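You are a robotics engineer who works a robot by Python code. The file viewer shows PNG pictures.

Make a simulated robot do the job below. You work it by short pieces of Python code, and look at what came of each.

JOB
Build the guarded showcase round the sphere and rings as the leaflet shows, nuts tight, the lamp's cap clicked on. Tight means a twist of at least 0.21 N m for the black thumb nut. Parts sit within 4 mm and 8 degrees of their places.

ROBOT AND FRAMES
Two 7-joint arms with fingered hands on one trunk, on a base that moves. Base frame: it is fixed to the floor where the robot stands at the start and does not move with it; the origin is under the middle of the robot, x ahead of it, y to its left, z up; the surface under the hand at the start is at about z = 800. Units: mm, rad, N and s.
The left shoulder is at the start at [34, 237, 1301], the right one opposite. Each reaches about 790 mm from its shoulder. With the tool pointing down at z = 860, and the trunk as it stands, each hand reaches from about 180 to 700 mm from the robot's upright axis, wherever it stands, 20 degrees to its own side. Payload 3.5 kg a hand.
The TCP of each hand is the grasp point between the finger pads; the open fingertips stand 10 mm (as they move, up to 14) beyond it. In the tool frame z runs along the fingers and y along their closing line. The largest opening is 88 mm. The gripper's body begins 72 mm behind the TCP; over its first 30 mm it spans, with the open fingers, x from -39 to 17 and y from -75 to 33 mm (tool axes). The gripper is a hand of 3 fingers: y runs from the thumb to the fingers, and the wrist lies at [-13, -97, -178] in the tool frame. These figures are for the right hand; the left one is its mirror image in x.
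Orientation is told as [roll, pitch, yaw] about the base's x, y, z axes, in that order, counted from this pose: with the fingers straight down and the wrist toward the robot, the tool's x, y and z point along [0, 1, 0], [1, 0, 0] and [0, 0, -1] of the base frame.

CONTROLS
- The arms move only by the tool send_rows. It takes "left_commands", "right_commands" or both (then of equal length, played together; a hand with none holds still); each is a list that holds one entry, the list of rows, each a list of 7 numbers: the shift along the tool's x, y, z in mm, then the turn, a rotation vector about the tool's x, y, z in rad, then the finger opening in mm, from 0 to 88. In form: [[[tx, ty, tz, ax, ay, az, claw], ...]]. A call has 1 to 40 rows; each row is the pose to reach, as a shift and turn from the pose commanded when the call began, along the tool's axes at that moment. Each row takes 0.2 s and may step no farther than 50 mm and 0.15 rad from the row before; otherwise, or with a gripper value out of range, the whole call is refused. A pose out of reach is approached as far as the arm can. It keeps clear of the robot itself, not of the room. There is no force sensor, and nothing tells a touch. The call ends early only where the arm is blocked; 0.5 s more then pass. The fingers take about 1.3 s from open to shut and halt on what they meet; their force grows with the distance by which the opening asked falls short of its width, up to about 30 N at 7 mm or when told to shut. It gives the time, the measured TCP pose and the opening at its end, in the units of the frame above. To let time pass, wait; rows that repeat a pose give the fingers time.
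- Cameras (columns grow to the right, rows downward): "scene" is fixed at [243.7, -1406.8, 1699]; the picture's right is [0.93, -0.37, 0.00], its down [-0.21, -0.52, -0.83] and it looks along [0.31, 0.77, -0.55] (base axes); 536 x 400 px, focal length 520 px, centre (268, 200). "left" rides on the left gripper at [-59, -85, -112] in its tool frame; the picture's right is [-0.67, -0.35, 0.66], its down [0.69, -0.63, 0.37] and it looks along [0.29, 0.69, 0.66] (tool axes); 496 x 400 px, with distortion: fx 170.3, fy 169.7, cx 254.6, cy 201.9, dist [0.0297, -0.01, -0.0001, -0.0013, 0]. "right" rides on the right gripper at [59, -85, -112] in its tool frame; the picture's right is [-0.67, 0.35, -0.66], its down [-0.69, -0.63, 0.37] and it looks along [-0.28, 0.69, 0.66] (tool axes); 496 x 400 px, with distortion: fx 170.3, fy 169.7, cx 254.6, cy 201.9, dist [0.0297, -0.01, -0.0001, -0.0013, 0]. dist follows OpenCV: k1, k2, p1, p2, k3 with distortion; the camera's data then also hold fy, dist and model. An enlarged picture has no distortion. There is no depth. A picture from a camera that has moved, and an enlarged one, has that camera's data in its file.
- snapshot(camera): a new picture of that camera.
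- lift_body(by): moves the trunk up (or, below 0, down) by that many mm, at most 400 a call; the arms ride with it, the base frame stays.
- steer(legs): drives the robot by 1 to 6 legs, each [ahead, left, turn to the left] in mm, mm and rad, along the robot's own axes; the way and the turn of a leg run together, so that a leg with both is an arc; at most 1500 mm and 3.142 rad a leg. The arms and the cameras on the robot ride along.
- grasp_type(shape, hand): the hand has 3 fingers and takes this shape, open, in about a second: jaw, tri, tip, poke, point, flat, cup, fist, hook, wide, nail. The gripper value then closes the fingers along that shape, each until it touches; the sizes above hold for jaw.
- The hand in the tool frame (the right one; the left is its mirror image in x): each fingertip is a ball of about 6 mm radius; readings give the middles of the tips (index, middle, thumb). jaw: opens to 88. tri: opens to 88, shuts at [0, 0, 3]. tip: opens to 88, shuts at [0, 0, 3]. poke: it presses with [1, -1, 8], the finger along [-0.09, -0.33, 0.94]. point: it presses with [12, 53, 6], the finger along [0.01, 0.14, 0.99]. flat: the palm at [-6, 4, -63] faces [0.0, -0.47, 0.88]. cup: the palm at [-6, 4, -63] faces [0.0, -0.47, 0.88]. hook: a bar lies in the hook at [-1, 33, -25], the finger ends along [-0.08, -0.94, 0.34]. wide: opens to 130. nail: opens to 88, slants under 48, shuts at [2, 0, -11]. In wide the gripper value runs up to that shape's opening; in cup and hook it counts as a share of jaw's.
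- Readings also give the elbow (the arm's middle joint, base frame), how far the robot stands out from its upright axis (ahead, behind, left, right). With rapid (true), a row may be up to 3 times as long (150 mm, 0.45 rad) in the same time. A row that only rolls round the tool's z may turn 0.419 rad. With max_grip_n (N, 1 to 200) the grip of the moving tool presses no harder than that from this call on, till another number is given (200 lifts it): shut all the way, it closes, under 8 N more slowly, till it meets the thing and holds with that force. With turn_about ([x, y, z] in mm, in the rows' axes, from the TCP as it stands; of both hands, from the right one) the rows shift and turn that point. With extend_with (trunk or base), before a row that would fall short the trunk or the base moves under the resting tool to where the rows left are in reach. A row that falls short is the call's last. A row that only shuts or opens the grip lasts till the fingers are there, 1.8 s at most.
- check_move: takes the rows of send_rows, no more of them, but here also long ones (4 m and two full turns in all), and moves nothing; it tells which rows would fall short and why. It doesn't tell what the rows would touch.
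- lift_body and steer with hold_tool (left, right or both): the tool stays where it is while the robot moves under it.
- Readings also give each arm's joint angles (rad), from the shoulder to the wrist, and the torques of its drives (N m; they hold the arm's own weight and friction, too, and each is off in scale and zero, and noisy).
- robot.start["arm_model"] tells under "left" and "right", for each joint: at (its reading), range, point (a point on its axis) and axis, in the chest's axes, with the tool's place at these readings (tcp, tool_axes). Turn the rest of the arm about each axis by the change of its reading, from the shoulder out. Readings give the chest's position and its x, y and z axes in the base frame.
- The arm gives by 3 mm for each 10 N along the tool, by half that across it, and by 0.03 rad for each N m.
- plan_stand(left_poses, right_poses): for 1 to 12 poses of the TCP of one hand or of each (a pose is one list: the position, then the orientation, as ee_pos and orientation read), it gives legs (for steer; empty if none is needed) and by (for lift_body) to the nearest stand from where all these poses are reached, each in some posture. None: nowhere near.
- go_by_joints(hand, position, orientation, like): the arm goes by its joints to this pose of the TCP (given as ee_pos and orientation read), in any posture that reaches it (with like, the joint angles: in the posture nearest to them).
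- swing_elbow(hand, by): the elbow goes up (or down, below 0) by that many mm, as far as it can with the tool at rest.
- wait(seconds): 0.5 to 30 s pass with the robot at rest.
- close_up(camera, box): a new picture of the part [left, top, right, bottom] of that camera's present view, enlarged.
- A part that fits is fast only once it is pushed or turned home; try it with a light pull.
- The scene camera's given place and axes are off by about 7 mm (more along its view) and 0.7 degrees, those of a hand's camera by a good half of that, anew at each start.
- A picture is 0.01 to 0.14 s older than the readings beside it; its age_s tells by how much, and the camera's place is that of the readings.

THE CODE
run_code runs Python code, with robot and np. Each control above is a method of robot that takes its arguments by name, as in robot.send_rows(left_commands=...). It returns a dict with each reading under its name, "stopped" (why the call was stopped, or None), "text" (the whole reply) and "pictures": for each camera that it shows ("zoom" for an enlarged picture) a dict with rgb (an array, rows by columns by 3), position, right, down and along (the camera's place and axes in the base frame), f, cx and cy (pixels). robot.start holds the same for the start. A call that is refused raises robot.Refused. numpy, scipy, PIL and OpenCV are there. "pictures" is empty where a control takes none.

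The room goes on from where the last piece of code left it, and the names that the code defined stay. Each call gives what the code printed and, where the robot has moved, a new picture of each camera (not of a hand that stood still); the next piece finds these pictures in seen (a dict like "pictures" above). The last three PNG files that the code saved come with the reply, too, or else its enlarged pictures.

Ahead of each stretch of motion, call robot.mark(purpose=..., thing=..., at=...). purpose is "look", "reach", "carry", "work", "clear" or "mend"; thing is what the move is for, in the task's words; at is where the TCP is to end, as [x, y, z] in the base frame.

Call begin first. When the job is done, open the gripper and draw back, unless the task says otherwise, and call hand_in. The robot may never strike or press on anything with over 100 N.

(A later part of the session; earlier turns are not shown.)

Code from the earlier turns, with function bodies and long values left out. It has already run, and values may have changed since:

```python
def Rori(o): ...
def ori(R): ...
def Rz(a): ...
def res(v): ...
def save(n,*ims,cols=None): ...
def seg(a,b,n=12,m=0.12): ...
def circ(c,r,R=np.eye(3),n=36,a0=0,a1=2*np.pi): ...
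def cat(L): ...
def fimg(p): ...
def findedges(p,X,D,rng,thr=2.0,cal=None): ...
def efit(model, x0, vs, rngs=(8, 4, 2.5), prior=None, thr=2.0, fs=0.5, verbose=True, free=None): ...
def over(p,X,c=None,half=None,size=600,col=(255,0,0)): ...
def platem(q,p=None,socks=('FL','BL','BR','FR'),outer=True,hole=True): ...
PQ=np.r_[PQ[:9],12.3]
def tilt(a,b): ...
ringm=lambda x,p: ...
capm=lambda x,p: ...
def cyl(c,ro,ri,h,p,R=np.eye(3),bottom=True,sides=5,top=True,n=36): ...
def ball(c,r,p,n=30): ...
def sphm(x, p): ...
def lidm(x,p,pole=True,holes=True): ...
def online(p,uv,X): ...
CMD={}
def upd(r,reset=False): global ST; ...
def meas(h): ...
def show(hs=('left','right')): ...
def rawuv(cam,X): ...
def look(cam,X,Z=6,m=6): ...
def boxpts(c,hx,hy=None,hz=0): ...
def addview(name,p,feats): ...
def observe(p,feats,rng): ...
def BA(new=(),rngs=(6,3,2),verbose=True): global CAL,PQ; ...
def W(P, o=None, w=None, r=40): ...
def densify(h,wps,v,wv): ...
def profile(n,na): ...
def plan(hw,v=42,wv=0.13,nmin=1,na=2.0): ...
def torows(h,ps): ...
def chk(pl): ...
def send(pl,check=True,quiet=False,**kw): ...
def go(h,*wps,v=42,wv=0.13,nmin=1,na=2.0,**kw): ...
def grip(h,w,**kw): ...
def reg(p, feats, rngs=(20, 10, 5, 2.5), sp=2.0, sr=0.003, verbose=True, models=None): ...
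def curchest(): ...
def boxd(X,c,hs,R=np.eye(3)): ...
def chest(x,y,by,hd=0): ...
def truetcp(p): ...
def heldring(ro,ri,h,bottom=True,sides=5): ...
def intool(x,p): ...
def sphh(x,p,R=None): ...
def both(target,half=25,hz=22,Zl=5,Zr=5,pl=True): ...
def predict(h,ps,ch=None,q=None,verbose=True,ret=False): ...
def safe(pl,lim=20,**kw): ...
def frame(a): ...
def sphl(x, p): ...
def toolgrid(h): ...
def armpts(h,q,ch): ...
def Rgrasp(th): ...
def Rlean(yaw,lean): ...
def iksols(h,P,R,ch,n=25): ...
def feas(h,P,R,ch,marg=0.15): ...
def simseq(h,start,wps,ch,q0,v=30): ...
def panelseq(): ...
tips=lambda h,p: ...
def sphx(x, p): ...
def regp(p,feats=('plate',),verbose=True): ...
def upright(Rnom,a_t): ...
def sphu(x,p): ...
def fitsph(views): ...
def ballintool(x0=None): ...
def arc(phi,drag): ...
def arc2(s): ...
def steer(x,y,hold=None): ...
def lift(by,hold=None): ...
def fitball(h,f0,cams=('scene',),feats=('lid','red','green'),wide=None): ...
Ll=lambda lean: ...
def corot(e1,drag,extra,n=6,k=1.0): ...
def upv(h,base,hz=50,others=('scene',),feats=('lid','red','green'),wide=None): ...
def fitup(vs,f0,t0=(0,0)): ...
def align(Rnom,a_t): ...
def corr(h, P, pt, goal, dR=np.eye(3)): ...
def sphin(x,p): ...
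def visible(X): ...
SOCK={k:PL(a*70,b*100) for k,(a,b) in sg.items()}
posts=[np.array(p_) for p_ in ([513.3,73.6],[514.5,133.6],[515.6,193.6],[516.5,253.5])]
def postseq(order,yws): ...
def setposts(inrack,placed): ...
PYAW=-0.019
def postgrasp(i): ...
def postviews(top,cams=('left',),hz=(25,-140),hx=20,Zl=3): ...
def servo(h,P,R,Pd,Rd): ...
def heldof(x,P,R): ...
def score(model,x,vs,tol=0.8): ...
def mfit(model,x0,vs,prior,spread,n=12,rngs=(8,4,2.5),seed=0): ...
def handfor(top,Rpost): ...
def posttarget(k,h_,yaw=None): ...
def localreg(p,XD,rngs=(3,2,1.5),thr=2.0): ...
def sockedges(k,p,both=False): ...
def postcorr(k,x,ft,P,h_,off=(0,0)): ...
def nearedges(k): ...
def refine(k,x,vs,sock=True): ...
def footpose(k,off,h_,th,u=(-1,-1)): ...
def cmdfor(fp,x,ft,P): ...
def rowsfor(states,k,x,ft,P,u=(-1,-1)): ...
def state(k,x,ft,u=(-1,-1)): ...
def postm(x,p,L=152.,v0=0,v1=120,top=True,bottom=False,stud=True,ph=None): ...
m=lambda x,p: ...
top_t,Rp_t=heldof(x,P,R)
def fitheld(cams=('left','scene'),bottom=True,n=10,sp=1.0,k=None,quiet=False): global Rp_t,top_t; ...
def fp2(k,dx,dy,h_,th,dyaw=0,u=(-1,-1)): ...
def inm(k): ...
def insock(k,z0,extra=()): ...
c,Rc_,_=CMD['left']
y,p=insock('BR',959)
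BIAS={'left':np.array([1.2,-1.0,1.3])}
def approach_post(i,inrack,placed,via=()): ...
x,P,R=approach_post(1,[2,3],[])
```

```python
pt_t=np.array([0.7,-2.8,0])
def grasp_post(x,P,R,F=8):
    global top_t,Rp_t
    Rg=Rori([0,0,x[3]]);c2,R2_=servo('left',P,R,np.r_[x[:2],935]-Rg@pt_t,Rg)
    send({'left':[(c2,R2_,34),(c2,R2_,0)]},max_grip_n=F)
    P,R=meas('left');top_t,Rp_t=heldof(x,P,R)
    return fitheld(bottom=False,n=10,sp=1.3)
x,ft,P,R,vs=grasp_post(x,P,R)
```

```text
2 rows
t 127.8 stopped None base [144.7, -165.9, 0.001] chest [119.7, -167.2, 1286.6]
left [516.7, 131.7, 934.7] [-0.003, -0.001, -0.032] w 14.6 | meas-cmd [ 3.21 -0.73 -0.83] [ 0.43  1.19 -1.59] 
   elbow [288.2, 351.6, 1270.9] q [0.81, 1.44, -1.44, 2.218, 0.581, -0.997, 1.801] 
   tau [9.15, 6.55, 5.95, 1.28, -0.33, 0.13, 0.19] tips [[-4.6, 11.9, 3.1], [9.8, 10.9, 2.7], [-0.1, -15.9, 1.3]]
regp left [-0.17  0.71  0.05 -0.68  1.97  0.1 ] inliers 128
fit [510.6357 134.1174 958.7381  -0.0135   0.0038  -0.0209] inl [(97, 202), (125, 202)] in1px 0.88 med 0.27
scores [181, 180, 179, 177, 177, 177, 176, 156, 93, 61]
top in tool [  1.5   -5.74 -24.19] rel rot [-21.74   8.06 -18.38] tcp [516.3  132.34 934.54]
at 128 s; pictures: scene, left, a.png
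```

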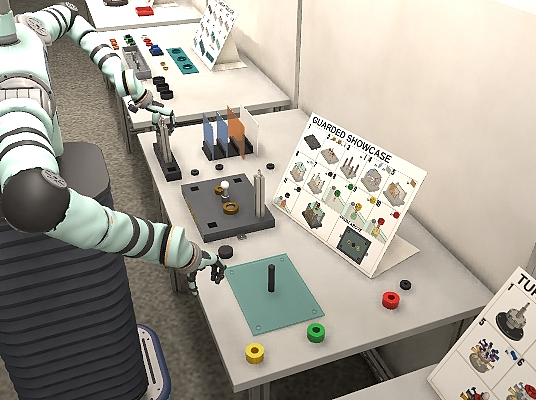

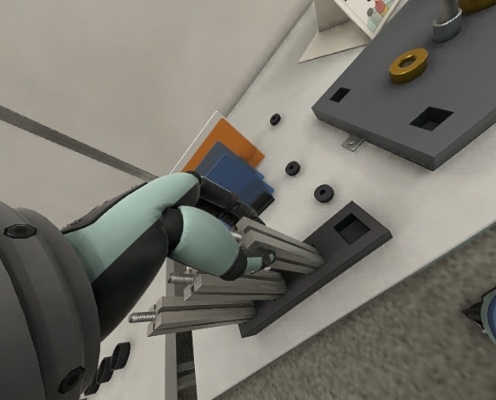

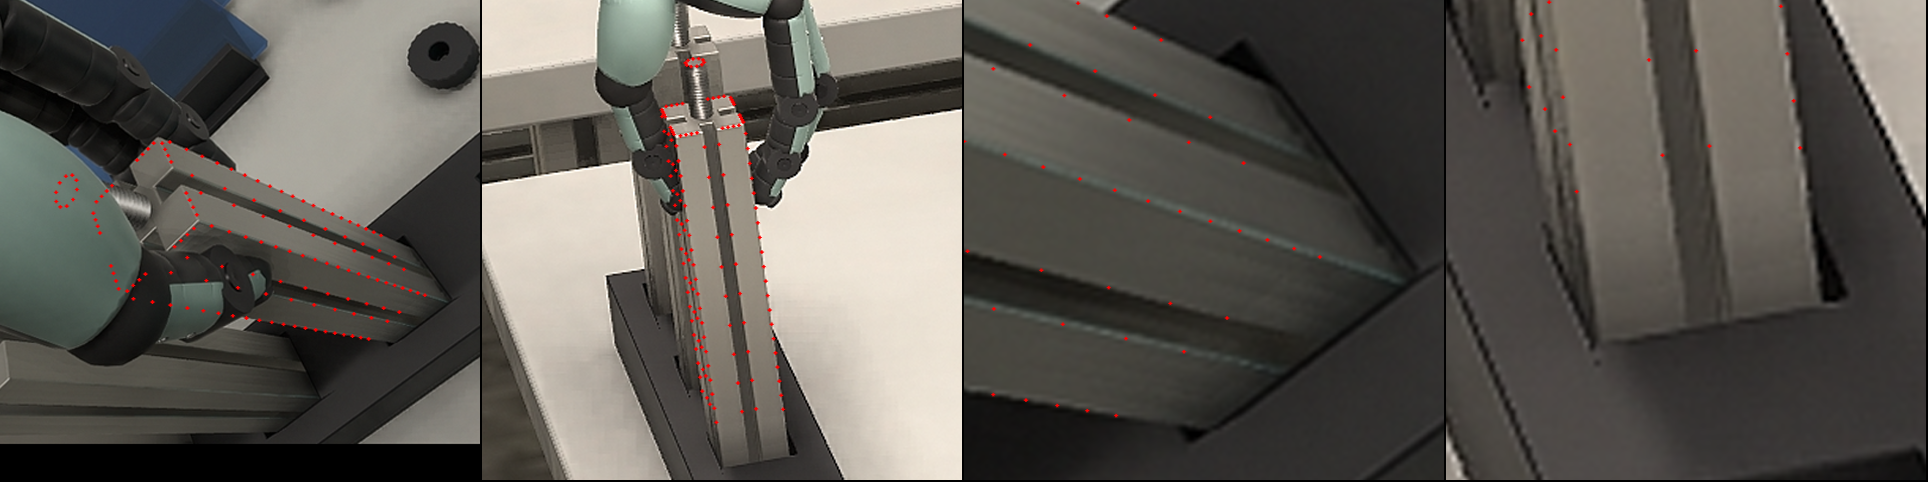

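```python
def carry_post(x0,k,via,inrack,placed,hh=8.5):
    setposts(inrack,placed)
    P,R=truetcp(vs[0])
    Pd,Rd=handfor([x0[0],x0[1],961],Rz(PYAW));c2,R2_=servo('left',P,R,Pd,Rd)
    Pd,Rd=posttarget(k,hh);c3,R3_=servo('left',P,R,Pd,Rd)
    robot.mark(purpose='carry',thing='post to its socket',at=[float(c3[0]),float(c3[1]),935.])
    z=c2[2]+42
    p1=plan({'left':[W(c2,R2_,0,2),W(c2+[0,0,24])]},v=10,wv=0.04,na=1.2)['left']
    old=CMD['left'];CMD['left']=[p1[-1][0],p1[-1][1],0]
    p2=plan({'left':[W([c2[0],c2[1],z],None,0,12),*[W([*v_,z],None,0,60) for v_ in via],W([c3[0],c3[1],z],R3_,0,12),W(c3,R3_)]},v=34,na=2.5)['left'];CMD['left']=old
    safe({'left':p1+p2})
    return fitheld(n=10,k=k,sp=1.3)
x,ft,P,R,vs=carry_post([514.6,134.2],'FR',[],[2,3],['BR'])
```

```text
left end elbow [ 454.6    32.91 1186.72] q [ 1.24  0.17 -1.42  1.59  1.14 -1.83  2.26] bad [] column 154 
   near: {'post2': (27, 0, 'palm')}
19 rows
t 132.9 stopped None base [144.7, -165.9, 0.001] chest [121.0, -170.8, 1288.1]
left [550.9, -271.5, 967.5] [-0.009, 0.02, -0.038] w 14.5 | meas-cmd [ 2.27 -2.21  0.28] [-1.07  1.52 -0.91] 
   elbow [456.2, 35.9, 1188.6] q [1.239, 0.175, -1.417, 1.602, 1.141, -1.84, 2.265] 
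   tau [15.77, 1.54, 8.41, 1.64, -0.44, -0.28, 0.2] tips [[-5.4, 9.8, 3.0], [9.8, 10.9, 2.7], [-0.1, -15.9, 1.3]]
regp left [ 0.63  0.72 -0.39  0.14  0.23  0.5 ] inliers 132
fit [ 543.6587 -270.8321  991.563    -0.0308    0.0101    0.0085] inl [(113, 242), (134, 242)] in1px 0.94 med 0.21
scores [236, 234, 232, 232, 231, 127, 101, 92, 75, 66]
top in tool [ -0.62  -8.3  -24.3 ] rel rot [-11.41  18.62  -6.75] tcp [ 551.48 -270.72  967.09]
foot-socket [-3.93 -1.81  9.54] yaw err -0.0107 tilt [10.12  8.51]
at 133 s; pictures: scene, left, a.png
```

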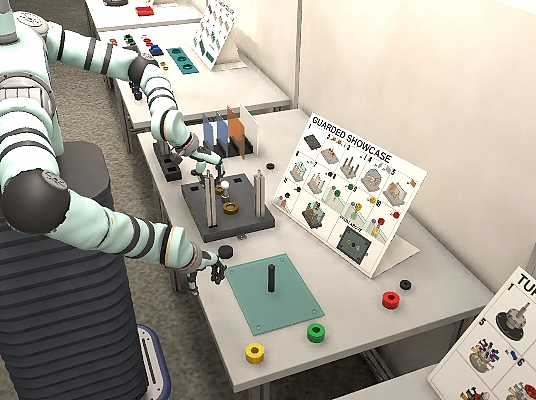

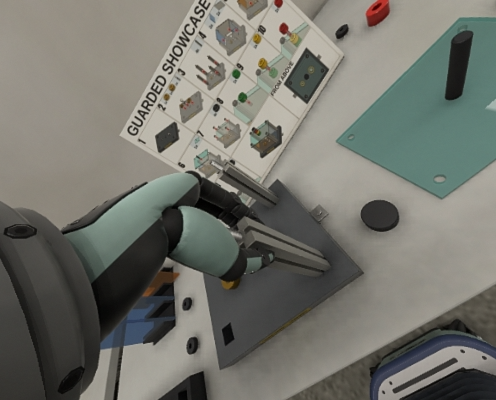

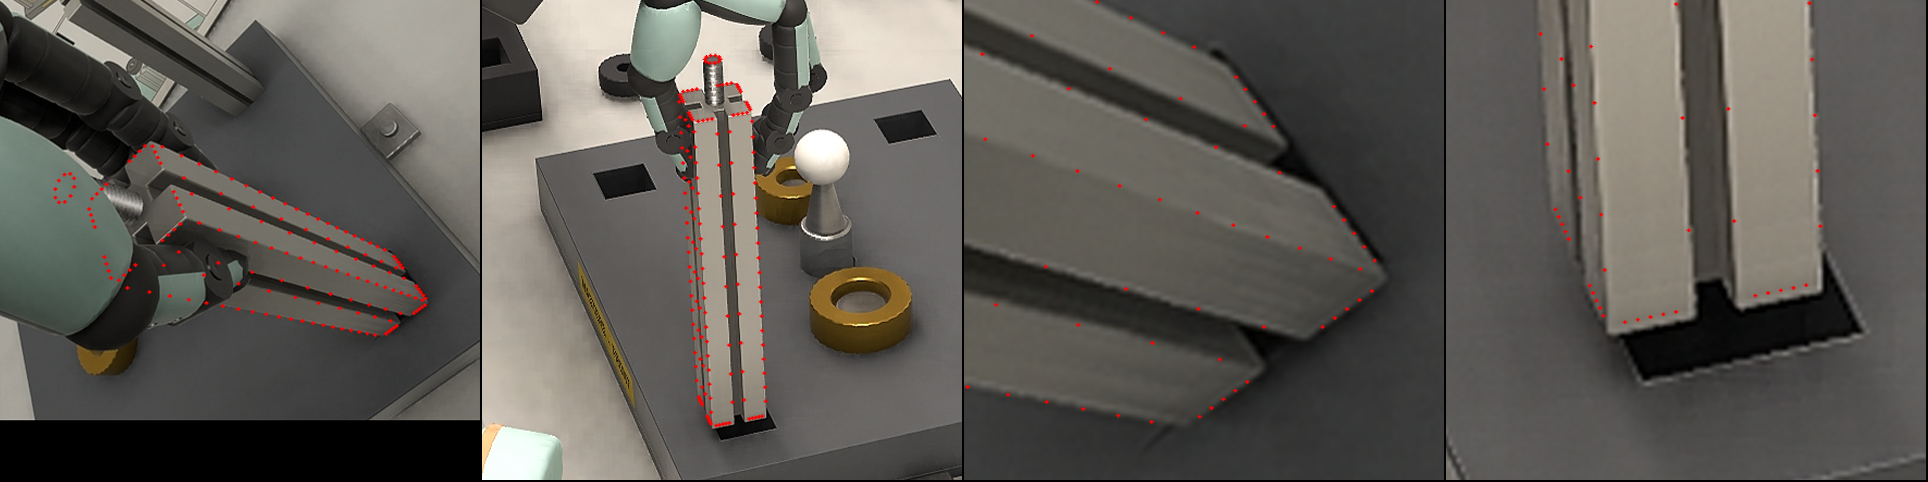

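```python
xx=efit(lambda x,p:postm(x,p,L=x[6],v1=148,bottom=True,ph=x[7]),[*x,153.2,11.9],vs,prior=[1,1,1,.02,.01,.01,2,0.3],rngs=(3,2,1.5))
print(xx[:3]-tilt(xx[4],xx[5])[:,2]*xx[6]-SOCK['FR'])
m=lambda x,p:postm(x,p,L=x[6],v1=148,bottom=True,ph=x[7])
save('a.png',*[over(p,visible(m(xx,p)[0]),c=c_,half=p['f']*26/np.linalg.norm(c_-p['position']),size=480) for c_ in (xx[:3],ft) for p in vs])
```

```text
fit [ 543.5845 -270.9855  991.7138   -0.0331    0.0123    0.007   153.6483   11.839 ] inl [(116, 242), (141, 242)] in1px 0.95 med 0.19
[-3.79 -1.62  8.05]
at 133 s; pictures: a.png
```

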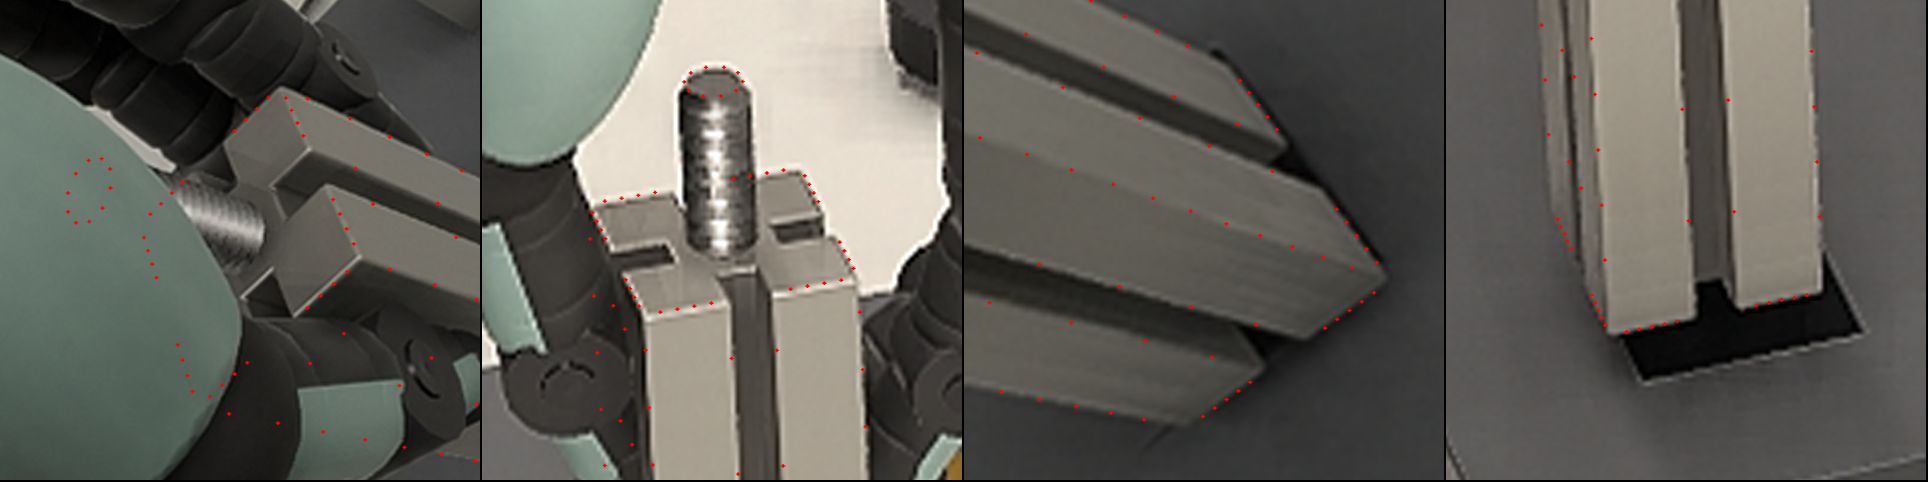

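```python
PLEN=153.7;PH=11.85;x=xx[:6];ft=x[:3]-tilt(x[4],x[5])[:,2]*PLEN;top_t,Rp_t=heldof(x,P,R)
def dip(k,u,hs=(4.2,2.8,1.8)):
    uu=np.array(u,float);F=lambda o,h_,th:cmdfor(fp2(k,*(uu*o),h_,th,0,u),x,ft,P)
    pl=plan({'left':[W(*F(-2.2,hs[0],0.125),0,1),W(*F(-2,hs[1],0.13),0,0.7),W(*F(1.3,hs[2],0.13))]},v=3.6,wv=0.045,na=1.5)
    safe(pl);out=fitheld(n=10,k=k);state(k,out[0],out[1],u);return out
x,ft,P,R,vs=dip('FR',(1,1))
```

```text
left end elbow [ 455.35   64.82 1181.38] q [ 1.19  0.28 -1.37  1.61  1.12 -1.65  2.14] bad [] column 161 
   near: {}
8 rows
t 134.7 stopped None base [144.7, -165.9, 0.001] chest [121.2, -170.6, 1288.1]
left [565.0, -253.1, 959.7] [-0.114, 0.103, -0.03] w 14.6 | meas-cmd [0.13 0.05 0.46] [-1.42  0.64 -0.35] 
   elbow [458.3, 67.5, 1181.1] q [1.187, 0.278, -1.363, 1.616, 1.117, -1.658, 2.149] 
   tau [16.35, 1.44, 8.15, 1.55, -0.37, 0.11, 0.08] tips [[-5.4, 9.8, 3.0], [9.8, 10.9, 2.7], [1.1, -16.0, 1.9]]
regp left [-0.33  1.07  0.28 -1.23  0.45 -0.93] inliers 142
fit [ 561.0543 -250.687   984.5989   -0.0313   -0.0851    0.0847] inl [(115, 242), (149, 242)] in1px 0.95 med 0.18
scores [259, 254, 254, 253, 252, 252, 252, 251, 249, 75]
top in tool [ -1.34  -6.18 -24.21] rel rot [-21.07  27.72   6.04] tcp [ 564.65 -252.26  959.89]
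foot-socket [1.78 3.75 1.97] yaw err -0.0112 tilt [-85.08  84.65]
corner gaps [-1.35 -3.16] corner z -0.03456432466145997 centre z 1.970876014832129
at 135 s; pictures: scene, left, a.png
```

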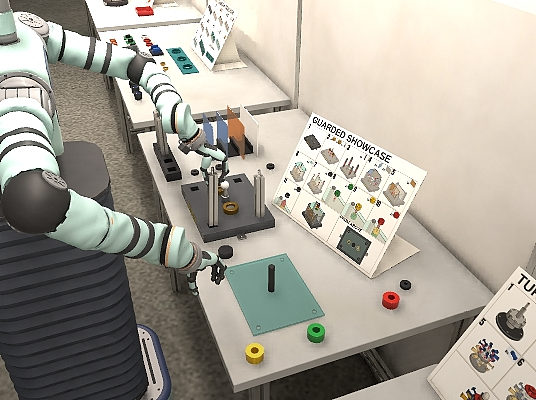

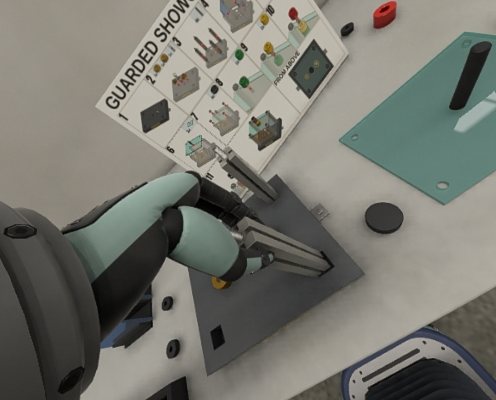

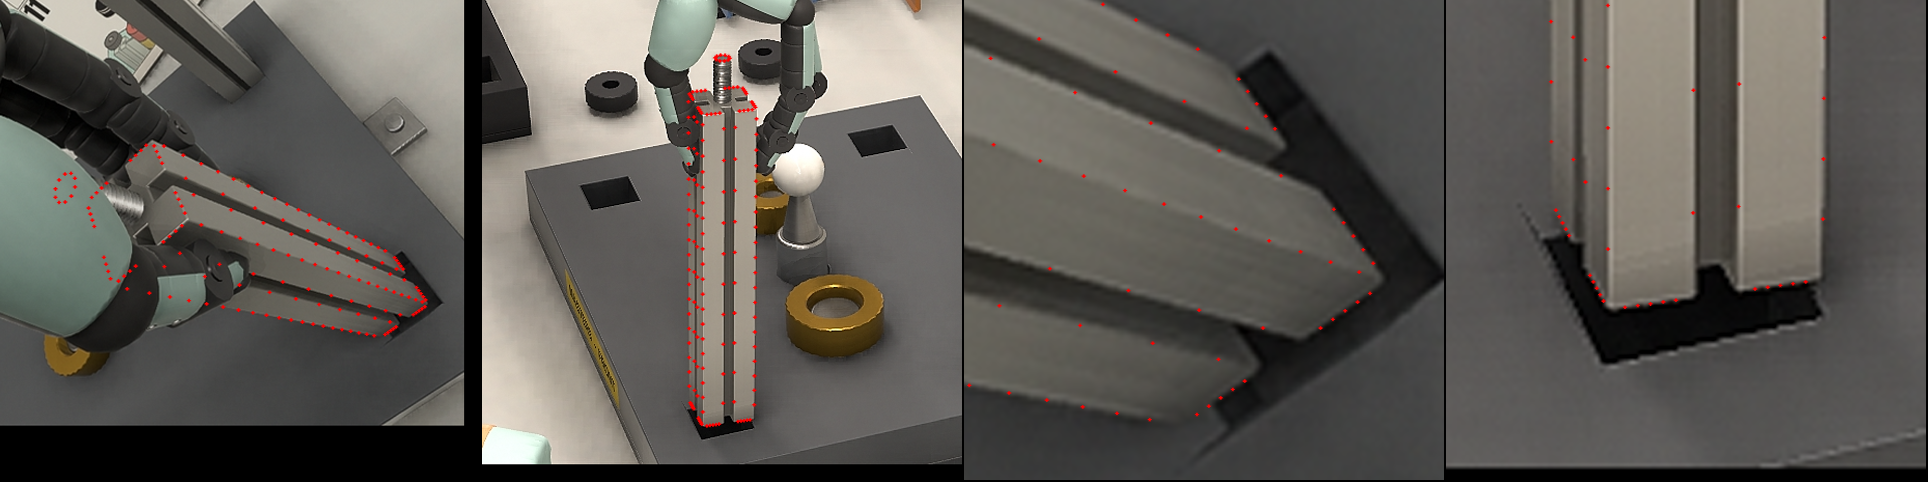

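```python
import inspect
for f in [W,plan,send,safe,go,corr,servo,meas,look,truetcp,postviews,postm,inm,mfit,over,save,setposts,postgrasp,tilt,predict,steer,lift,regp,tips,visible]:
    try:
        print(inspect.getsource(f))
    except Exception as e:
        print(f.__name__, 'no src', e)
x,ft,P,R,vs=fitheld(k='FR');state('FR',x,ft,(1,1))
print(CMD['left'],meas('left'))
```

```text
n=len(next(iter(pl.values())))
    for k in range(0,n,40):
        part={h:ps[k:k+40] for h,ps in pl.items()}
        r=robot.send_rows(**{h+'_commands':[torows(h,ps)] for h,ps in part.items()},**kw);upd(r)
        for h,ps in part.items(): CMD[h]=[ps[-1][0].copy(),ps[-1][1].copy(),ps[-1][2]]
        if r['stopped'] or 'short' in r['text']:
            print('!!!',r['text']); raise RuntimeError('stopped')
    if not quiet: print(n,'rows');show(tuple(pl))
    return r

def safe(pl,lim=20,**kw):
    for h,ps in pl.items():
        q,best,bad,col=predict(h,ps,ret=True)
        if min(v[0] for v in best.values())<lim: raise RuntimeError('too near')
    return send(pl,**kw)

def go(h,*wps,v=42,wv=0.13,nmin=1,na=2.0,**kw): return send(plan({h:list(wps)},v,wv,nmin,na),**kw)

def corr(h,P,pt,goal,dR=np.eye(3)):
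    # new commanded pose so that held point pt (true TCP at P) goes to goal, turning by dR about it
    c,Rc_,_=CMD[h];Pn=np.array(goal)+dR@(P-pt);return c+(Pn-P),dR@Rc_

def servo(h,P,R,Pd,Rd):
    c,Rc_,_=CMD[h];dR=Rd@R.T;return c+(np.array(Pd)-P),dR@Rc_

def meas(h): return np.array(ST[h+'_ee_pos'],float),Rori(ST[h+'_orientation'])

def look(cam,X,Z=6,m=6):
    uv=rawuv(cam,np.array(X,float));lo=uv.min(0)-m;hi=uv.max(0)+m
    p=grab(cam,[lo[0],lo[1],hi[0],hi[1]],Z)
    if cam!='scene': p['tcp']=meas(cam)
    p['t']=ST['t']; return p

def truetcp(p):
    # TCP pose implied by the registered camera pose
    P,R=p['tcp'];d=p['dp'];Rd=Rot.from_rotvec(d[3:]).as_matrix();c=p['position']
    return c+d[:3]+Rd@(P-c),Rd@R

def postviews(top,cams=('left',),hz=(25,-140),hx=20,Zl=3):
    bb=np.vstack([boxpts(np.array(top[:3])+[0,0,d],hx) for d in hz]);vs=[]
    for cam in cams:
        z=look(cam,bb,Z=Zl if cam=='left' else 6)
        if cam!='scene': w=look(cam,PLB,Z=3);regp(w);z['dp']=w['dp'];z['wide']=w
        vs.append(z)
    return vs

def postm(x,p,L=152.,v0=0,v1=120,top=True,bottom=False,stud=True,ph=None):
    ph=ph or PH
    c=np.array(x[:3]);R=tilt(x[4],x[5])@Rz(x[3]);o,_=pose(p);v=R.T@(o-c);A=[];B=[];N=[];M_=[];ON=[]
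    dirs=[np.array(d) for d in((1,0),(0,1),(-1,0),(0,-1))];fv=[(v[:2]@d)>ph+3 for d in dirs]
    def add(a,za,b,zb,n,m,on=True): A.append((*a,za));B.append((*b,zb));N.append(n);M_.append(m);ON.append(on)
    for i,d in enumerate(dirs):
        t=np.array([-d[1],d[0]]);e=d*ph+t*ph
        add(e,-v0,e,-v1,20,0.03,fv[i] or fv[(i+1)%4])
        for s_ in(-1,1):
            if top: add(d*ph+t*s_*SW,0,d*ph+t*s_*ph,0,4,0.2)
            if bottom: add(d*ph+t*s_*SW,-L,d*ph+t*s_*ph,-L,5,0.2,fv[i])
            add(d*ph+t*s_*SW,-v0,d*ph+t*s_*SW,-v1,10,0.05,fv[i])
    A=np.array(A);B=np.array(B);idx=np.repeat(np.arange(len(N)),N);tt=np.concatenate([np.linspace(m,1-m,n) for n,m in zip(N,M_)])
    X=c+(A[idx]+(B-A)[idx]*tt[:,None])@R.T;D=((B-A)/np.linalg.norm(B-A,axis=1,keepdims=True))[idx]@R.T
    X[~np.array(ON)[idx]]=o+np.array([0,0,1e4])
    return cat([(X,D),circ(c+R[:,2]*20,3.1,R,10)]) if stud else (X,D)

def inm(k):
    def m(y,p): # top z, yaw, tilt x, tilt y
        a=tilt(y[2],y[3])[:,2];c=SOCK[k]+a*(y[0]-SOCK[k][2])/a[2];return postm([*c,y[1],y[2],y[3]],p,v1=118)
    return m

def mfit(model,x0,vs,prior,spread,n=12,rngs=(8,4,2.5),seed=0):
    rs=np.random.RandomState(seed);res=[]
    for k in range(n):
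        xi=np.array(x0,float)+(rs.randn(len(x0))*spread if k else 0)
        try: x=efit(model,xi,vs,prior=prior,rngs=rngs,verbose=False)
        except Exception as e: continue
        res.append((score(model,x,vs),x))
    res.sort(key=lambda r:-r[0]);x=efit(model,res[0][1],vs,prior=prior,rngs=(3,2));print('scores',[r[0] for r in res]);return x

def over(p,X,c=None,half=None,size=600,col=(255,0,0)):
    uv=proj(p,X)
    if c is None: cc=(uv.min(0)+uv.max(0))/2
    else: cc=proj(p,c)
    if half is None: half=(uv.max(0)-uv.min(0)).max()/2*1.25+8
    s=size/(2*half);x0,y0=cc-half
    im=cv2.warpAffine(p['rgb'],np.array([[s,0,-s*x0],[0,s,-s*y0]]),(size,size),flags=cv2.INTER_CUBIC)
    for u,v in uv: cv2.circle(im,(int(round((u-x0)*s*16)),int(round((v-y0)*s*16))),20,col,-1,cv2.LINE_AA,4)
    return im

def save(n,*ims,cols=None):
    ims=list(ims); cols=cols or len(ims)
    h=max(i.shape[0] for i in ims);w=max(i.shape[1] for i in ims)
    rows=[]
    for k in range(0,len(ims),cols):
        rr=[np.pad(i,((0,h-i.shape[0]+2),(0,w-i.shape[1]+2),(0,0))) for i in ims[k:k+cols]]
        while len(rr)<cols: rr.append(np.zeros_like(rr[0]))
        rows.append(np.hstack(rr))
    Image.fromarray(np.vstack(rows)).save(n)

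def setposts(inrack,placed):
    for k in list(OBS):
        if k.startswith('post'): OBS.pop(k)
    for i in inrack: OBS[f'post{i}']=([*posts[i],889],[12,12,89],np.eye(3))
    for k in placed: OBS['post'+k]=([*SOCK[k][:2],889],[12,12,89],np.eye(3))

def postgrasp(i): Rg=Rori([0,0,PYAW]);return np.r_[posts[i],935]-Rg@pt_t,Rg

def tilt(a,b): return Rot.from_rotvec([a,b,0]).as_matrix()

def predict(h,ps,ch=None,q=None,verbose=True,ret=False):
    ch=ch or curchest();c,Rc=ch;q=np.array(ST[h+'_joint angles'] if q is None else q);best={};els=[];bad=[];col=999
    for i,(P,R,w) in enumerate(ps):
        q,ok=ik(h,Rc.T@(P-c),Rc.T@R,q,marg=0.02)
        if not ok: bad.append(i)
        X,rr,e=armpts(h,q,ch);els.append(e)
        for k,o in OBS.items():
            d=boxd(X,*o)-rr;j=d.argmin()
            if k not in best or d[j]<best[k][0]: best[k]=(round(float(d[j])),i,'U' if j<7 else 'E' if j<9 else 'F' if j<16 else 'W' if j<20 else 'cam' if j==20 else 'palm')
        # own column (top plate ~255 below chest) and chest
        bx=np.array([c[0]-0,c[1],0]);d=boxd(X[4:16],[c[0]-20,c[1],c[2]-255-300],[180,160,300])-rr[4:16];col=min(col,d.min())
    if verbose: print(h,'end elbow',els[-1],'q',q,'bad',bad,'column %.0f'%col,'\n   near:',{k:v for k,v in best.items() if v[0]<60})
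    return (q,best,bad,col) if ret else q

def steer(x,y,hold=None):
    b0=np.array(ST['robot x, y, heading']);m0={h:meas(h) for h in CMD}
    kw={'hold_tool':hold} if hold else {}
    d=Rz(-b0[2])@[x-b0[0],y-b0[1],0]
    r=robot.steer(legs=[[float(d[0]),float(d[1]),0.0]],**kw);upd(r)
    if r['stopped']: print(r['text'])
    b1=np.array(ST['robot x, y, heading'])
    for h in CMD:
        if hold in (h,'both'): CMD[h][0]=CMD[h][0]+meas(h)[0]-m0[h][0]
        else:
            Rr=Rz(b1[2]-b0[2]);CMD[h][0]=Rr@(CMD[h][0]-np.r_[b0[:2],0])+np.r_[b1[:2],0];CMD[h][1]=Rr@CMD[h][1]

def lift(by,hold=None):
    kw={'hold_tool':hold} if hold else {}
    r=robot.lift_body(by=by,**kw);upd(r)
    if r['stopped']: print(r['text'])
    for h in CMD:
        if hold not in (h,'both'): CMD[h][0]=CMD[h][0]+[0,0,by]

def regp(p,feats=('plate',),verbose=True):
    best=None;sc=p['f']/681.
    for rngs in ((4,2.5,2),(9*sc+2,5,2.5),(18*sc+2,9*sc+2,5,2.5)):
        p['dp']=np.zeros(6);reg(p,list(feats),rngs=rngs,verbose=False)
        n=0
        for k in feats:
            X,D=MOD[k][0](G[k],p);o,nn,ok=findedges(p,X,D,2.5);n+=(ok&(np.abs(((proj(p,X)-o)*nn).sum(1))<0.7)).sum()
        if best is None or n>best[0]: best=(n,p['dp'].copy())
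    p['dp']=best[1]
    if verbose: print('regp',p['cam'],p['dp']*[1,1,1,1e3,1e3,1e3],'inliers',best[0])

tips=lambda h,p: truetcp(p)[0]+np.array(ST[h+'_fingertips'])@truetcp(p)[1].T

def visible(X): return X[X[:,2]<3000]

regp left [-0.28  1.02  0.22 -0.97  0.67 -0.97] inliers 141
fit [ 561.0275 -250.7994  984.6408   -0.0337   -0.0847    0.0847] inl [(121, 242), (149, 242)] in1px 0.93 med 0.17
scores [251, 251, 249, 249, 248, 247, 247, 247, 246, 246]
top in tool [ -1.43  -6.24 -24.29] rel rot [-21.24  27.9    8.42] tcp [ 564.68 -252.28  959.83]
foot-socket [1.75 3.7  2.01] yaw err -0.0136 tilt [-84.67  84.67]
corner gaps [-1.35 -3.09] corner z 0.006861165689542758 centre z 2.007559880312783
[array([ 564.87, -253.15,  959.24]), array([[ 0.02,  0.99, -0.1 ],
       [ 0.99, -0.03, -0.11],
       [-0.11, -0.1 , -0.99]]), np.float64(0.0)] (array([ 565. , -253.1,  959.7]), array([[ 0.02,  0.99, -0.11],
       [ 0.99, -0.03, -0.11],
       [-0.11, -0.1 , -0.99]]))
at 135 s; pictures: a.png
```

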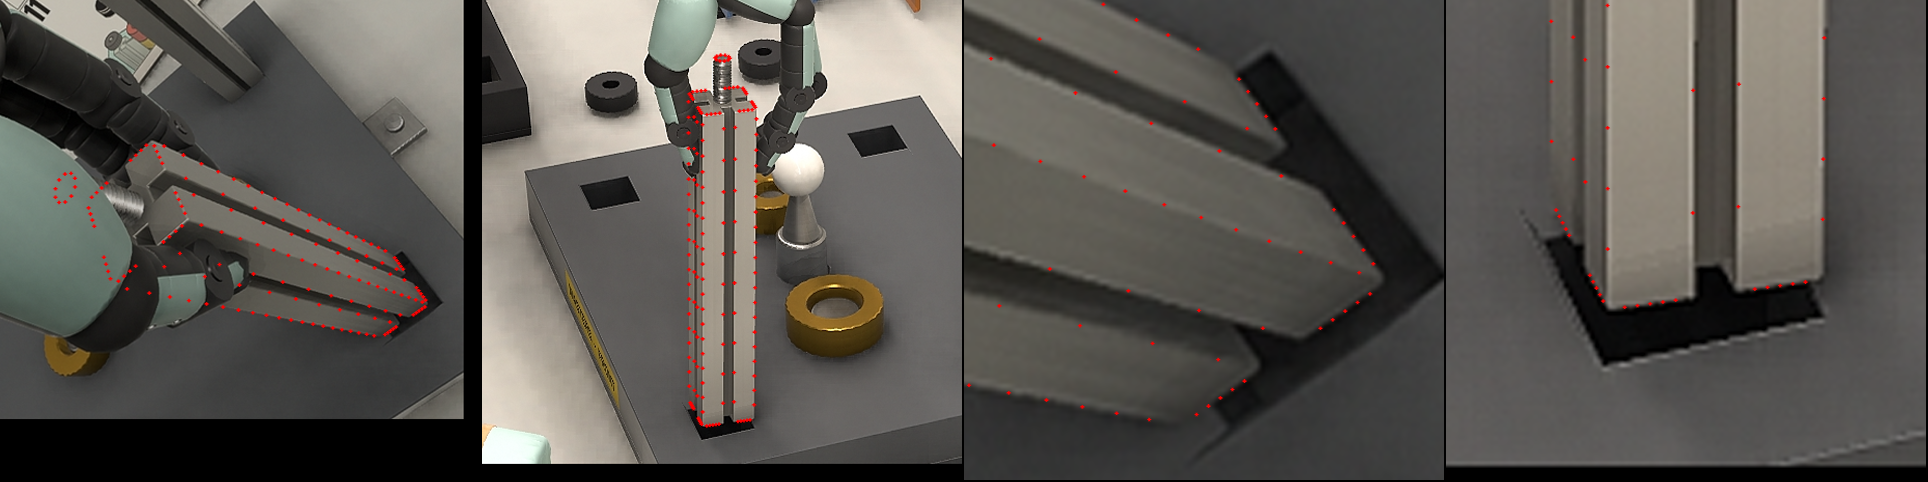

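```python
robot.mark(purpose='carry',thing='post into front-right socket',at=[560.,-255.,935.])
u=(1,1);F=lambda dx,dy,h_,th:cmdfor(fp2('FR',dx,dy,h_,th,0,u),x,ft,P)
pl=plan({'left':[W(*F(0.5,1.5,3.2,0.12),0,0.7),W(*F(-2.2,-2.2,2.8,0.125),0,0.7),W(*F(-2.2,-2.2,0.6,0.13))]},v=3.0,wv=0.045,na=1.5)
safe(pl);x,ft,P,R,vs=fitheld(k='FR');state('FR',x,ft,u)
```

```text
left end elbow [ 454.36   59.71 1178.8 ] q [ 1.18  0.26 -1.36  1.59  1.12 -1.66  2.16] bad [] column 161 
   near: {}
4 rows
t 135.9 stopped None base [144.7, -165.9, 0.001] chest [119.8, -169.5, 1289.7]
left [561.8, -258.3, 958.9] [-0.114, 0.113, -0.013] w 15.1 | meas-cmd [-0.23 -0.06  1.29] [2.98 0.38 3.27] 
   elbow [454.9, 60.3, 1182.9] q [1.189, 0.253, -1.361, 1.592, 1.127, -1.672, 2.164] 
   tau [14.76, 1.73, 6.1, 0.84, -0.21, 0.07, 0.09] tips [[-5.4, 9.8, 3.0], [9.8, 10.9, 2.7], [1.1, -16.0, 1.9]]
regp left [ 0.65  0.29  0.11 -1.48  1.52  0.35] inliers 150
fit [ 557.4819 -257.7159  984.5293   -0.0299   -0.0455    0.0619] inl [(115, 242), (152, 242)] in1px 0.90 med 0.23
scores [239, 237, 235, 234, 131, 130, 129, 127, 126, 124]
top in tool [ -2.48  -7.66 -24.87] rel rot [-52.29  69.71  22.75] tcp [ 562.24 -258.18  958.83]
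foot-socket [1.68 2.78 1.25] yaw err -0.0098 tilt [-45.5   61.95]
corner gaps [-1.3  -2.27] corner z -0.02790789598827814 centre z 1.24934106251078
at 136 s; pictures: scene, left, a.png
```

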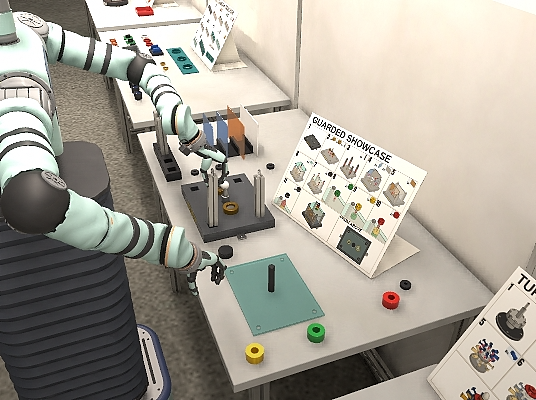

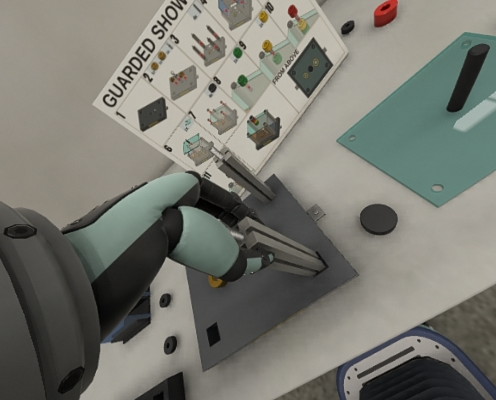

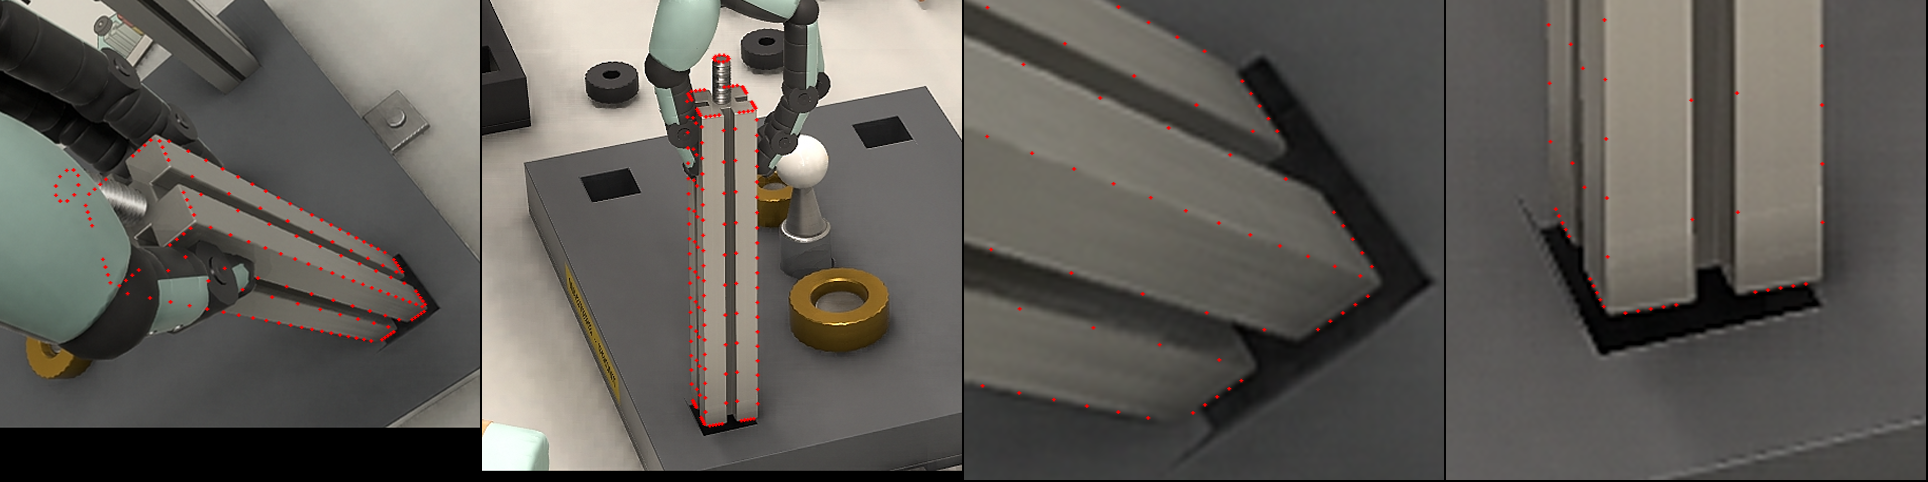

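```python
c,Rc_,_=CMD['left']
pl=plan({'left':[W(c+[0,0,3.5],Rc_,0,1),W(c+[-1.0,-1.0,4.0],Rc_)]},v=4,wv=0.045,na=1.2)
safe(pl);x,ft,P,R,vs=fitheld(k='FR',sp=1.5,n=14);state('FR',x,ft,u)
```

```text
left end elbow [ 453.27   58.9  1181.31] q [ 1.19  0.25 -1.36  1.59  1.13 -1.66  2.16] bad [] column 161 
   near: {}
2 rows
t 136.5 stopped None base [144.7, -165.9, 0.001] chest [120.4, -168.9, 1288.4]
left [562.3, -260.6, 962.1] [-0.116, 0.113, -0.013] w 15.0 | meas-cmd [ 1.27 -1.36  0.49] [0.99 0.41 3.49] 
   elbow [452.3, 58.7, 1180.9] q [1.192, 0.253, -1.358, 1.599, 1.134, -1.681, 2.171] 
   tau [16.63, 2.11, 8.52, 2.08, -0.46, -0.06, 0.15] tips [[-5.4, 9.8, 3.0], [9.8, 10.9, 2.7], [1.1, -16.0, 1.9]]
regp left [ 1.99  1.35  0.8  -2.85  1.19  0.36] inliers 146
fit [ 557.6498 -258.6537  986.4157   -0.0372   -0.0482    0.0698] inl [(120, 242), (145, 242)] in1px 0.94 med 0.22
scores [248, 247, 247, 246, 246, 246, 243, 243, 241, 77, 72, 71, 61, 43]
top in tool [ -1.87  -9.14 -22.78] rel rot [-43.88  70.38  29.71] tcp [ 564.12 -259.58  962.68]
foot-socket [0.64 1.43 3.23] yaw err -0.0171 tilt [-48.21  69.79]
corner gaps [-0.37 -0.8 ] corner z 1.8293778655781805 centre z 3.234457287499822
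at 137 s; pictures: scene, a.png
```

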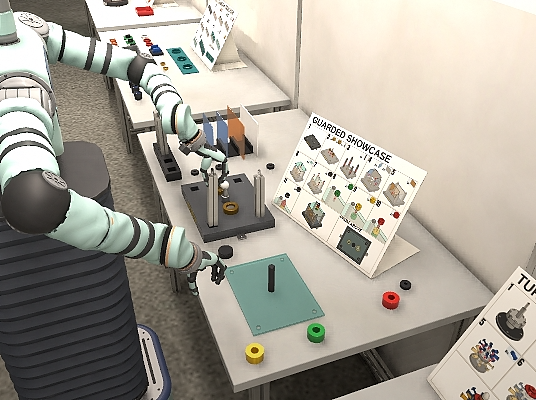

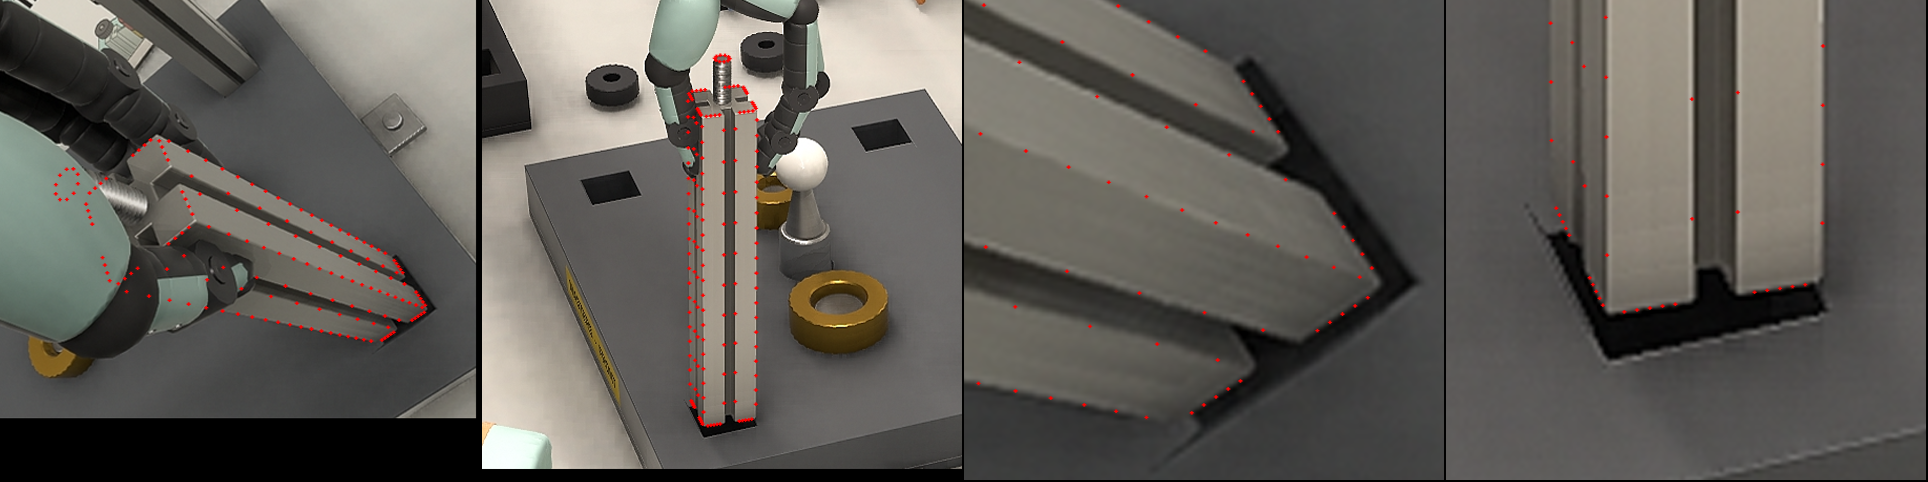

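```python
pl=plan({'left':[W(*F(-2.0,-2.0,3.4,0.10),0,0.6),W(*F(-2.0,-2.0,0.8,0.10))]},v=2.6,wv=0.045,na=1.2)
safe(pl);x,ft,P,R,vs=fitheld(k='FR',sp=1.2,n=12);state('FR',x,ft,u)
```

```text
left end elbow [ 452.62   61.04 1177.02] q [ 1.18  0.26 -1.36  1.6   1.12 -1.66  2.18] bad [] column 159 
   near: {}
3 rows
t 137.6 stopped None base [144.7, -165.9, 0.001] chest [120.2, -168.7, 1288.5]
left [560.0, -259.7, 960.1] [-0.136, 0.115, -0.003] w 13.5 | meas-cmd [1.36 0.06 1.14] [ 0.98 -0.75 -1.96] 
   elbow [453.0, 62.6, 1179.3] q [1.178, 0.26, -1.356, 1.611, 1.121, -1.67, 2.187] 
   tau [17.42, 1.24, 8.68, 1.69, -0.44, -0.13, 0.24] tips [[-5.4, 9.8, 3.0], [9.8, 10.9, 2.7], [0.4, -16.0, 3.4]]
regp left [ 0.42  1.44 -0.93 -3.14  0.19 -0.89] inliers 150
fit [ 554.769  -258.3971  984.2517    0.0029   -0.0668    0.0641] inl [(103, 242), (142, 242)] in1px 0.96 med 0.21
scores [236, 234, 233, 232, 232, 231, 230, 230, 227, 226, 226, 88]
top in tool [ -3.08  -8.52 -24.22] rel rot [-51.2   71.95   0.26] tcp [ 560.43 -258.73  959.02]
foot-socket [-1.36 -1.17  1.18] yaw err 0.0230 tilt [-66.85  64.09]
corner gaps [2.06 1.39] corner z -0.37299431364840524 centre z 1.1764395514238686
at 138 s; pictures: scene, a.png
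```

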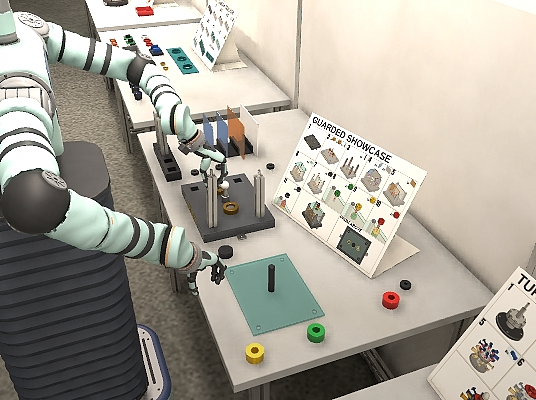

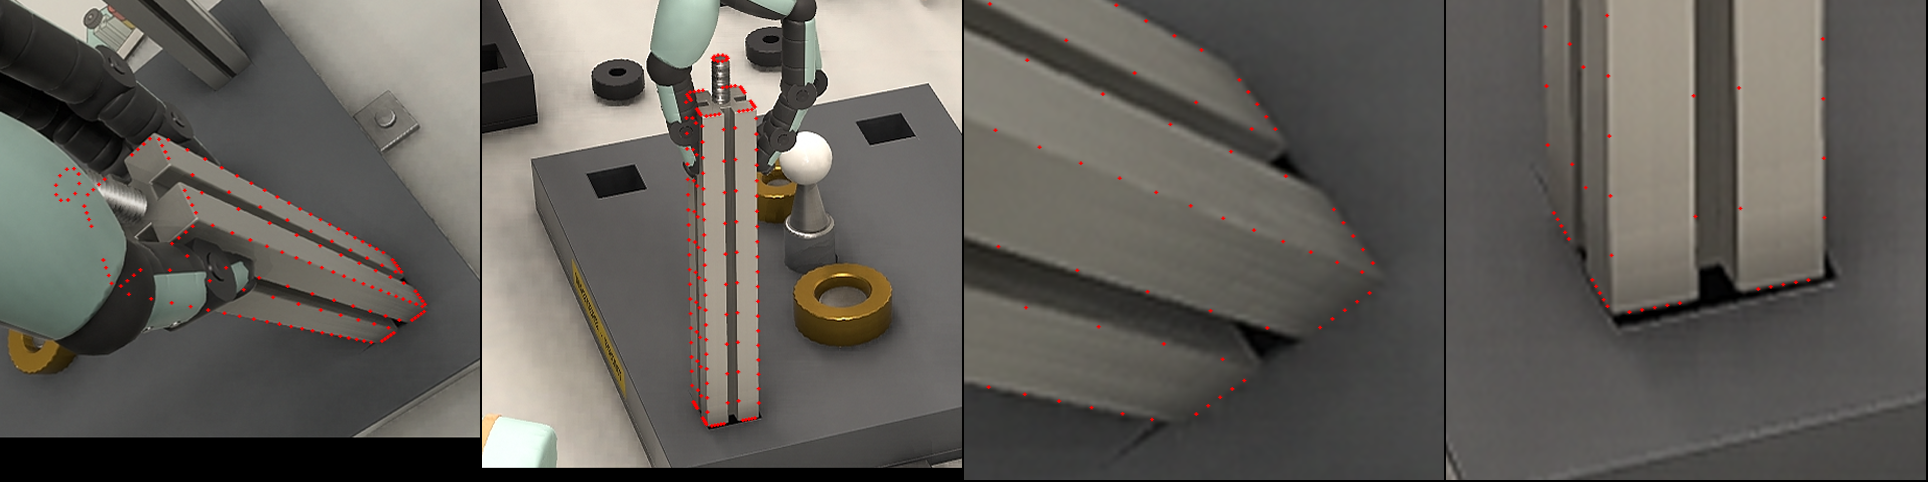

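```python
pl=plan({'left':[W(*F(-1.2,-1.1,0.5,0.095),0,0.3),W(*F(1.2,1.2,0.2,0.095),0,0.5),W(*F(1.2,1.2,-1.2,0.09))]},v=2.2,wv=0.045,na=1.2)
safe(pl);x,ft,P,R,vs=fitheld(k='FR',sp=1.2,n=12);state('FR',x,ft,u)
```

```text
left end elbow [ 452.38   63.14 1176.92] q [ 1.17  0.26 -1.36  1.59  1.11 -1.63  2.14] bad [] column 160 
   near: {}
4 rows
t 138.5 stopped None base [144.7, -165.9, 0.001] chest [120.2, -168.7, 1288.5]
left [563.5, -259.5, 956.2] [-0.134, 0.119, -0.021] w 13.0 | meas-cmd [ 2.14 -1.35 -0.42] [0.03 3.88 2.91] 
   elbow [453.1, 66.7, 1178.0] q [1.175, 0.264, -1.356, 1.6, 1.112, -1.642, 2.152] 
   tau [16.46, 1.15, 8.33, 1.4, -0.41, 0.0, 0.18] tips [[-5.4, 9.8, 3.0], [9.8, 10.9, 2.7], [0.4, -16.0, 3.4]]
regp left [-0.62  1.73  0.55 -2.47 -0.05 -0.26] inliers 144
fit [ 558.0753 -258.1807  981.6641   -0.0025   -0.0599    0.0762] inl [(119, 242), (139, 242)] in1px 0.93 med 0.19
scores [236, 232, 231, 229, 227, 227, 227, 227, 226, 225, 223, 135]
top in tool [ -3.48  -7.75 -24.02] rel rot [-44.38  74.59 -12.37] tcp [ 562.9  -258.11  956.65]
foot-socket [ 0.09  0.1  -1.35] yaw err 0.0176 tilt [-59.95  76.15]
corner gaps [0.58 0.14] corner z -2.9591748681219765 centre z -1.348406030655724
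at 138 s; pictures: scene, a.png
```

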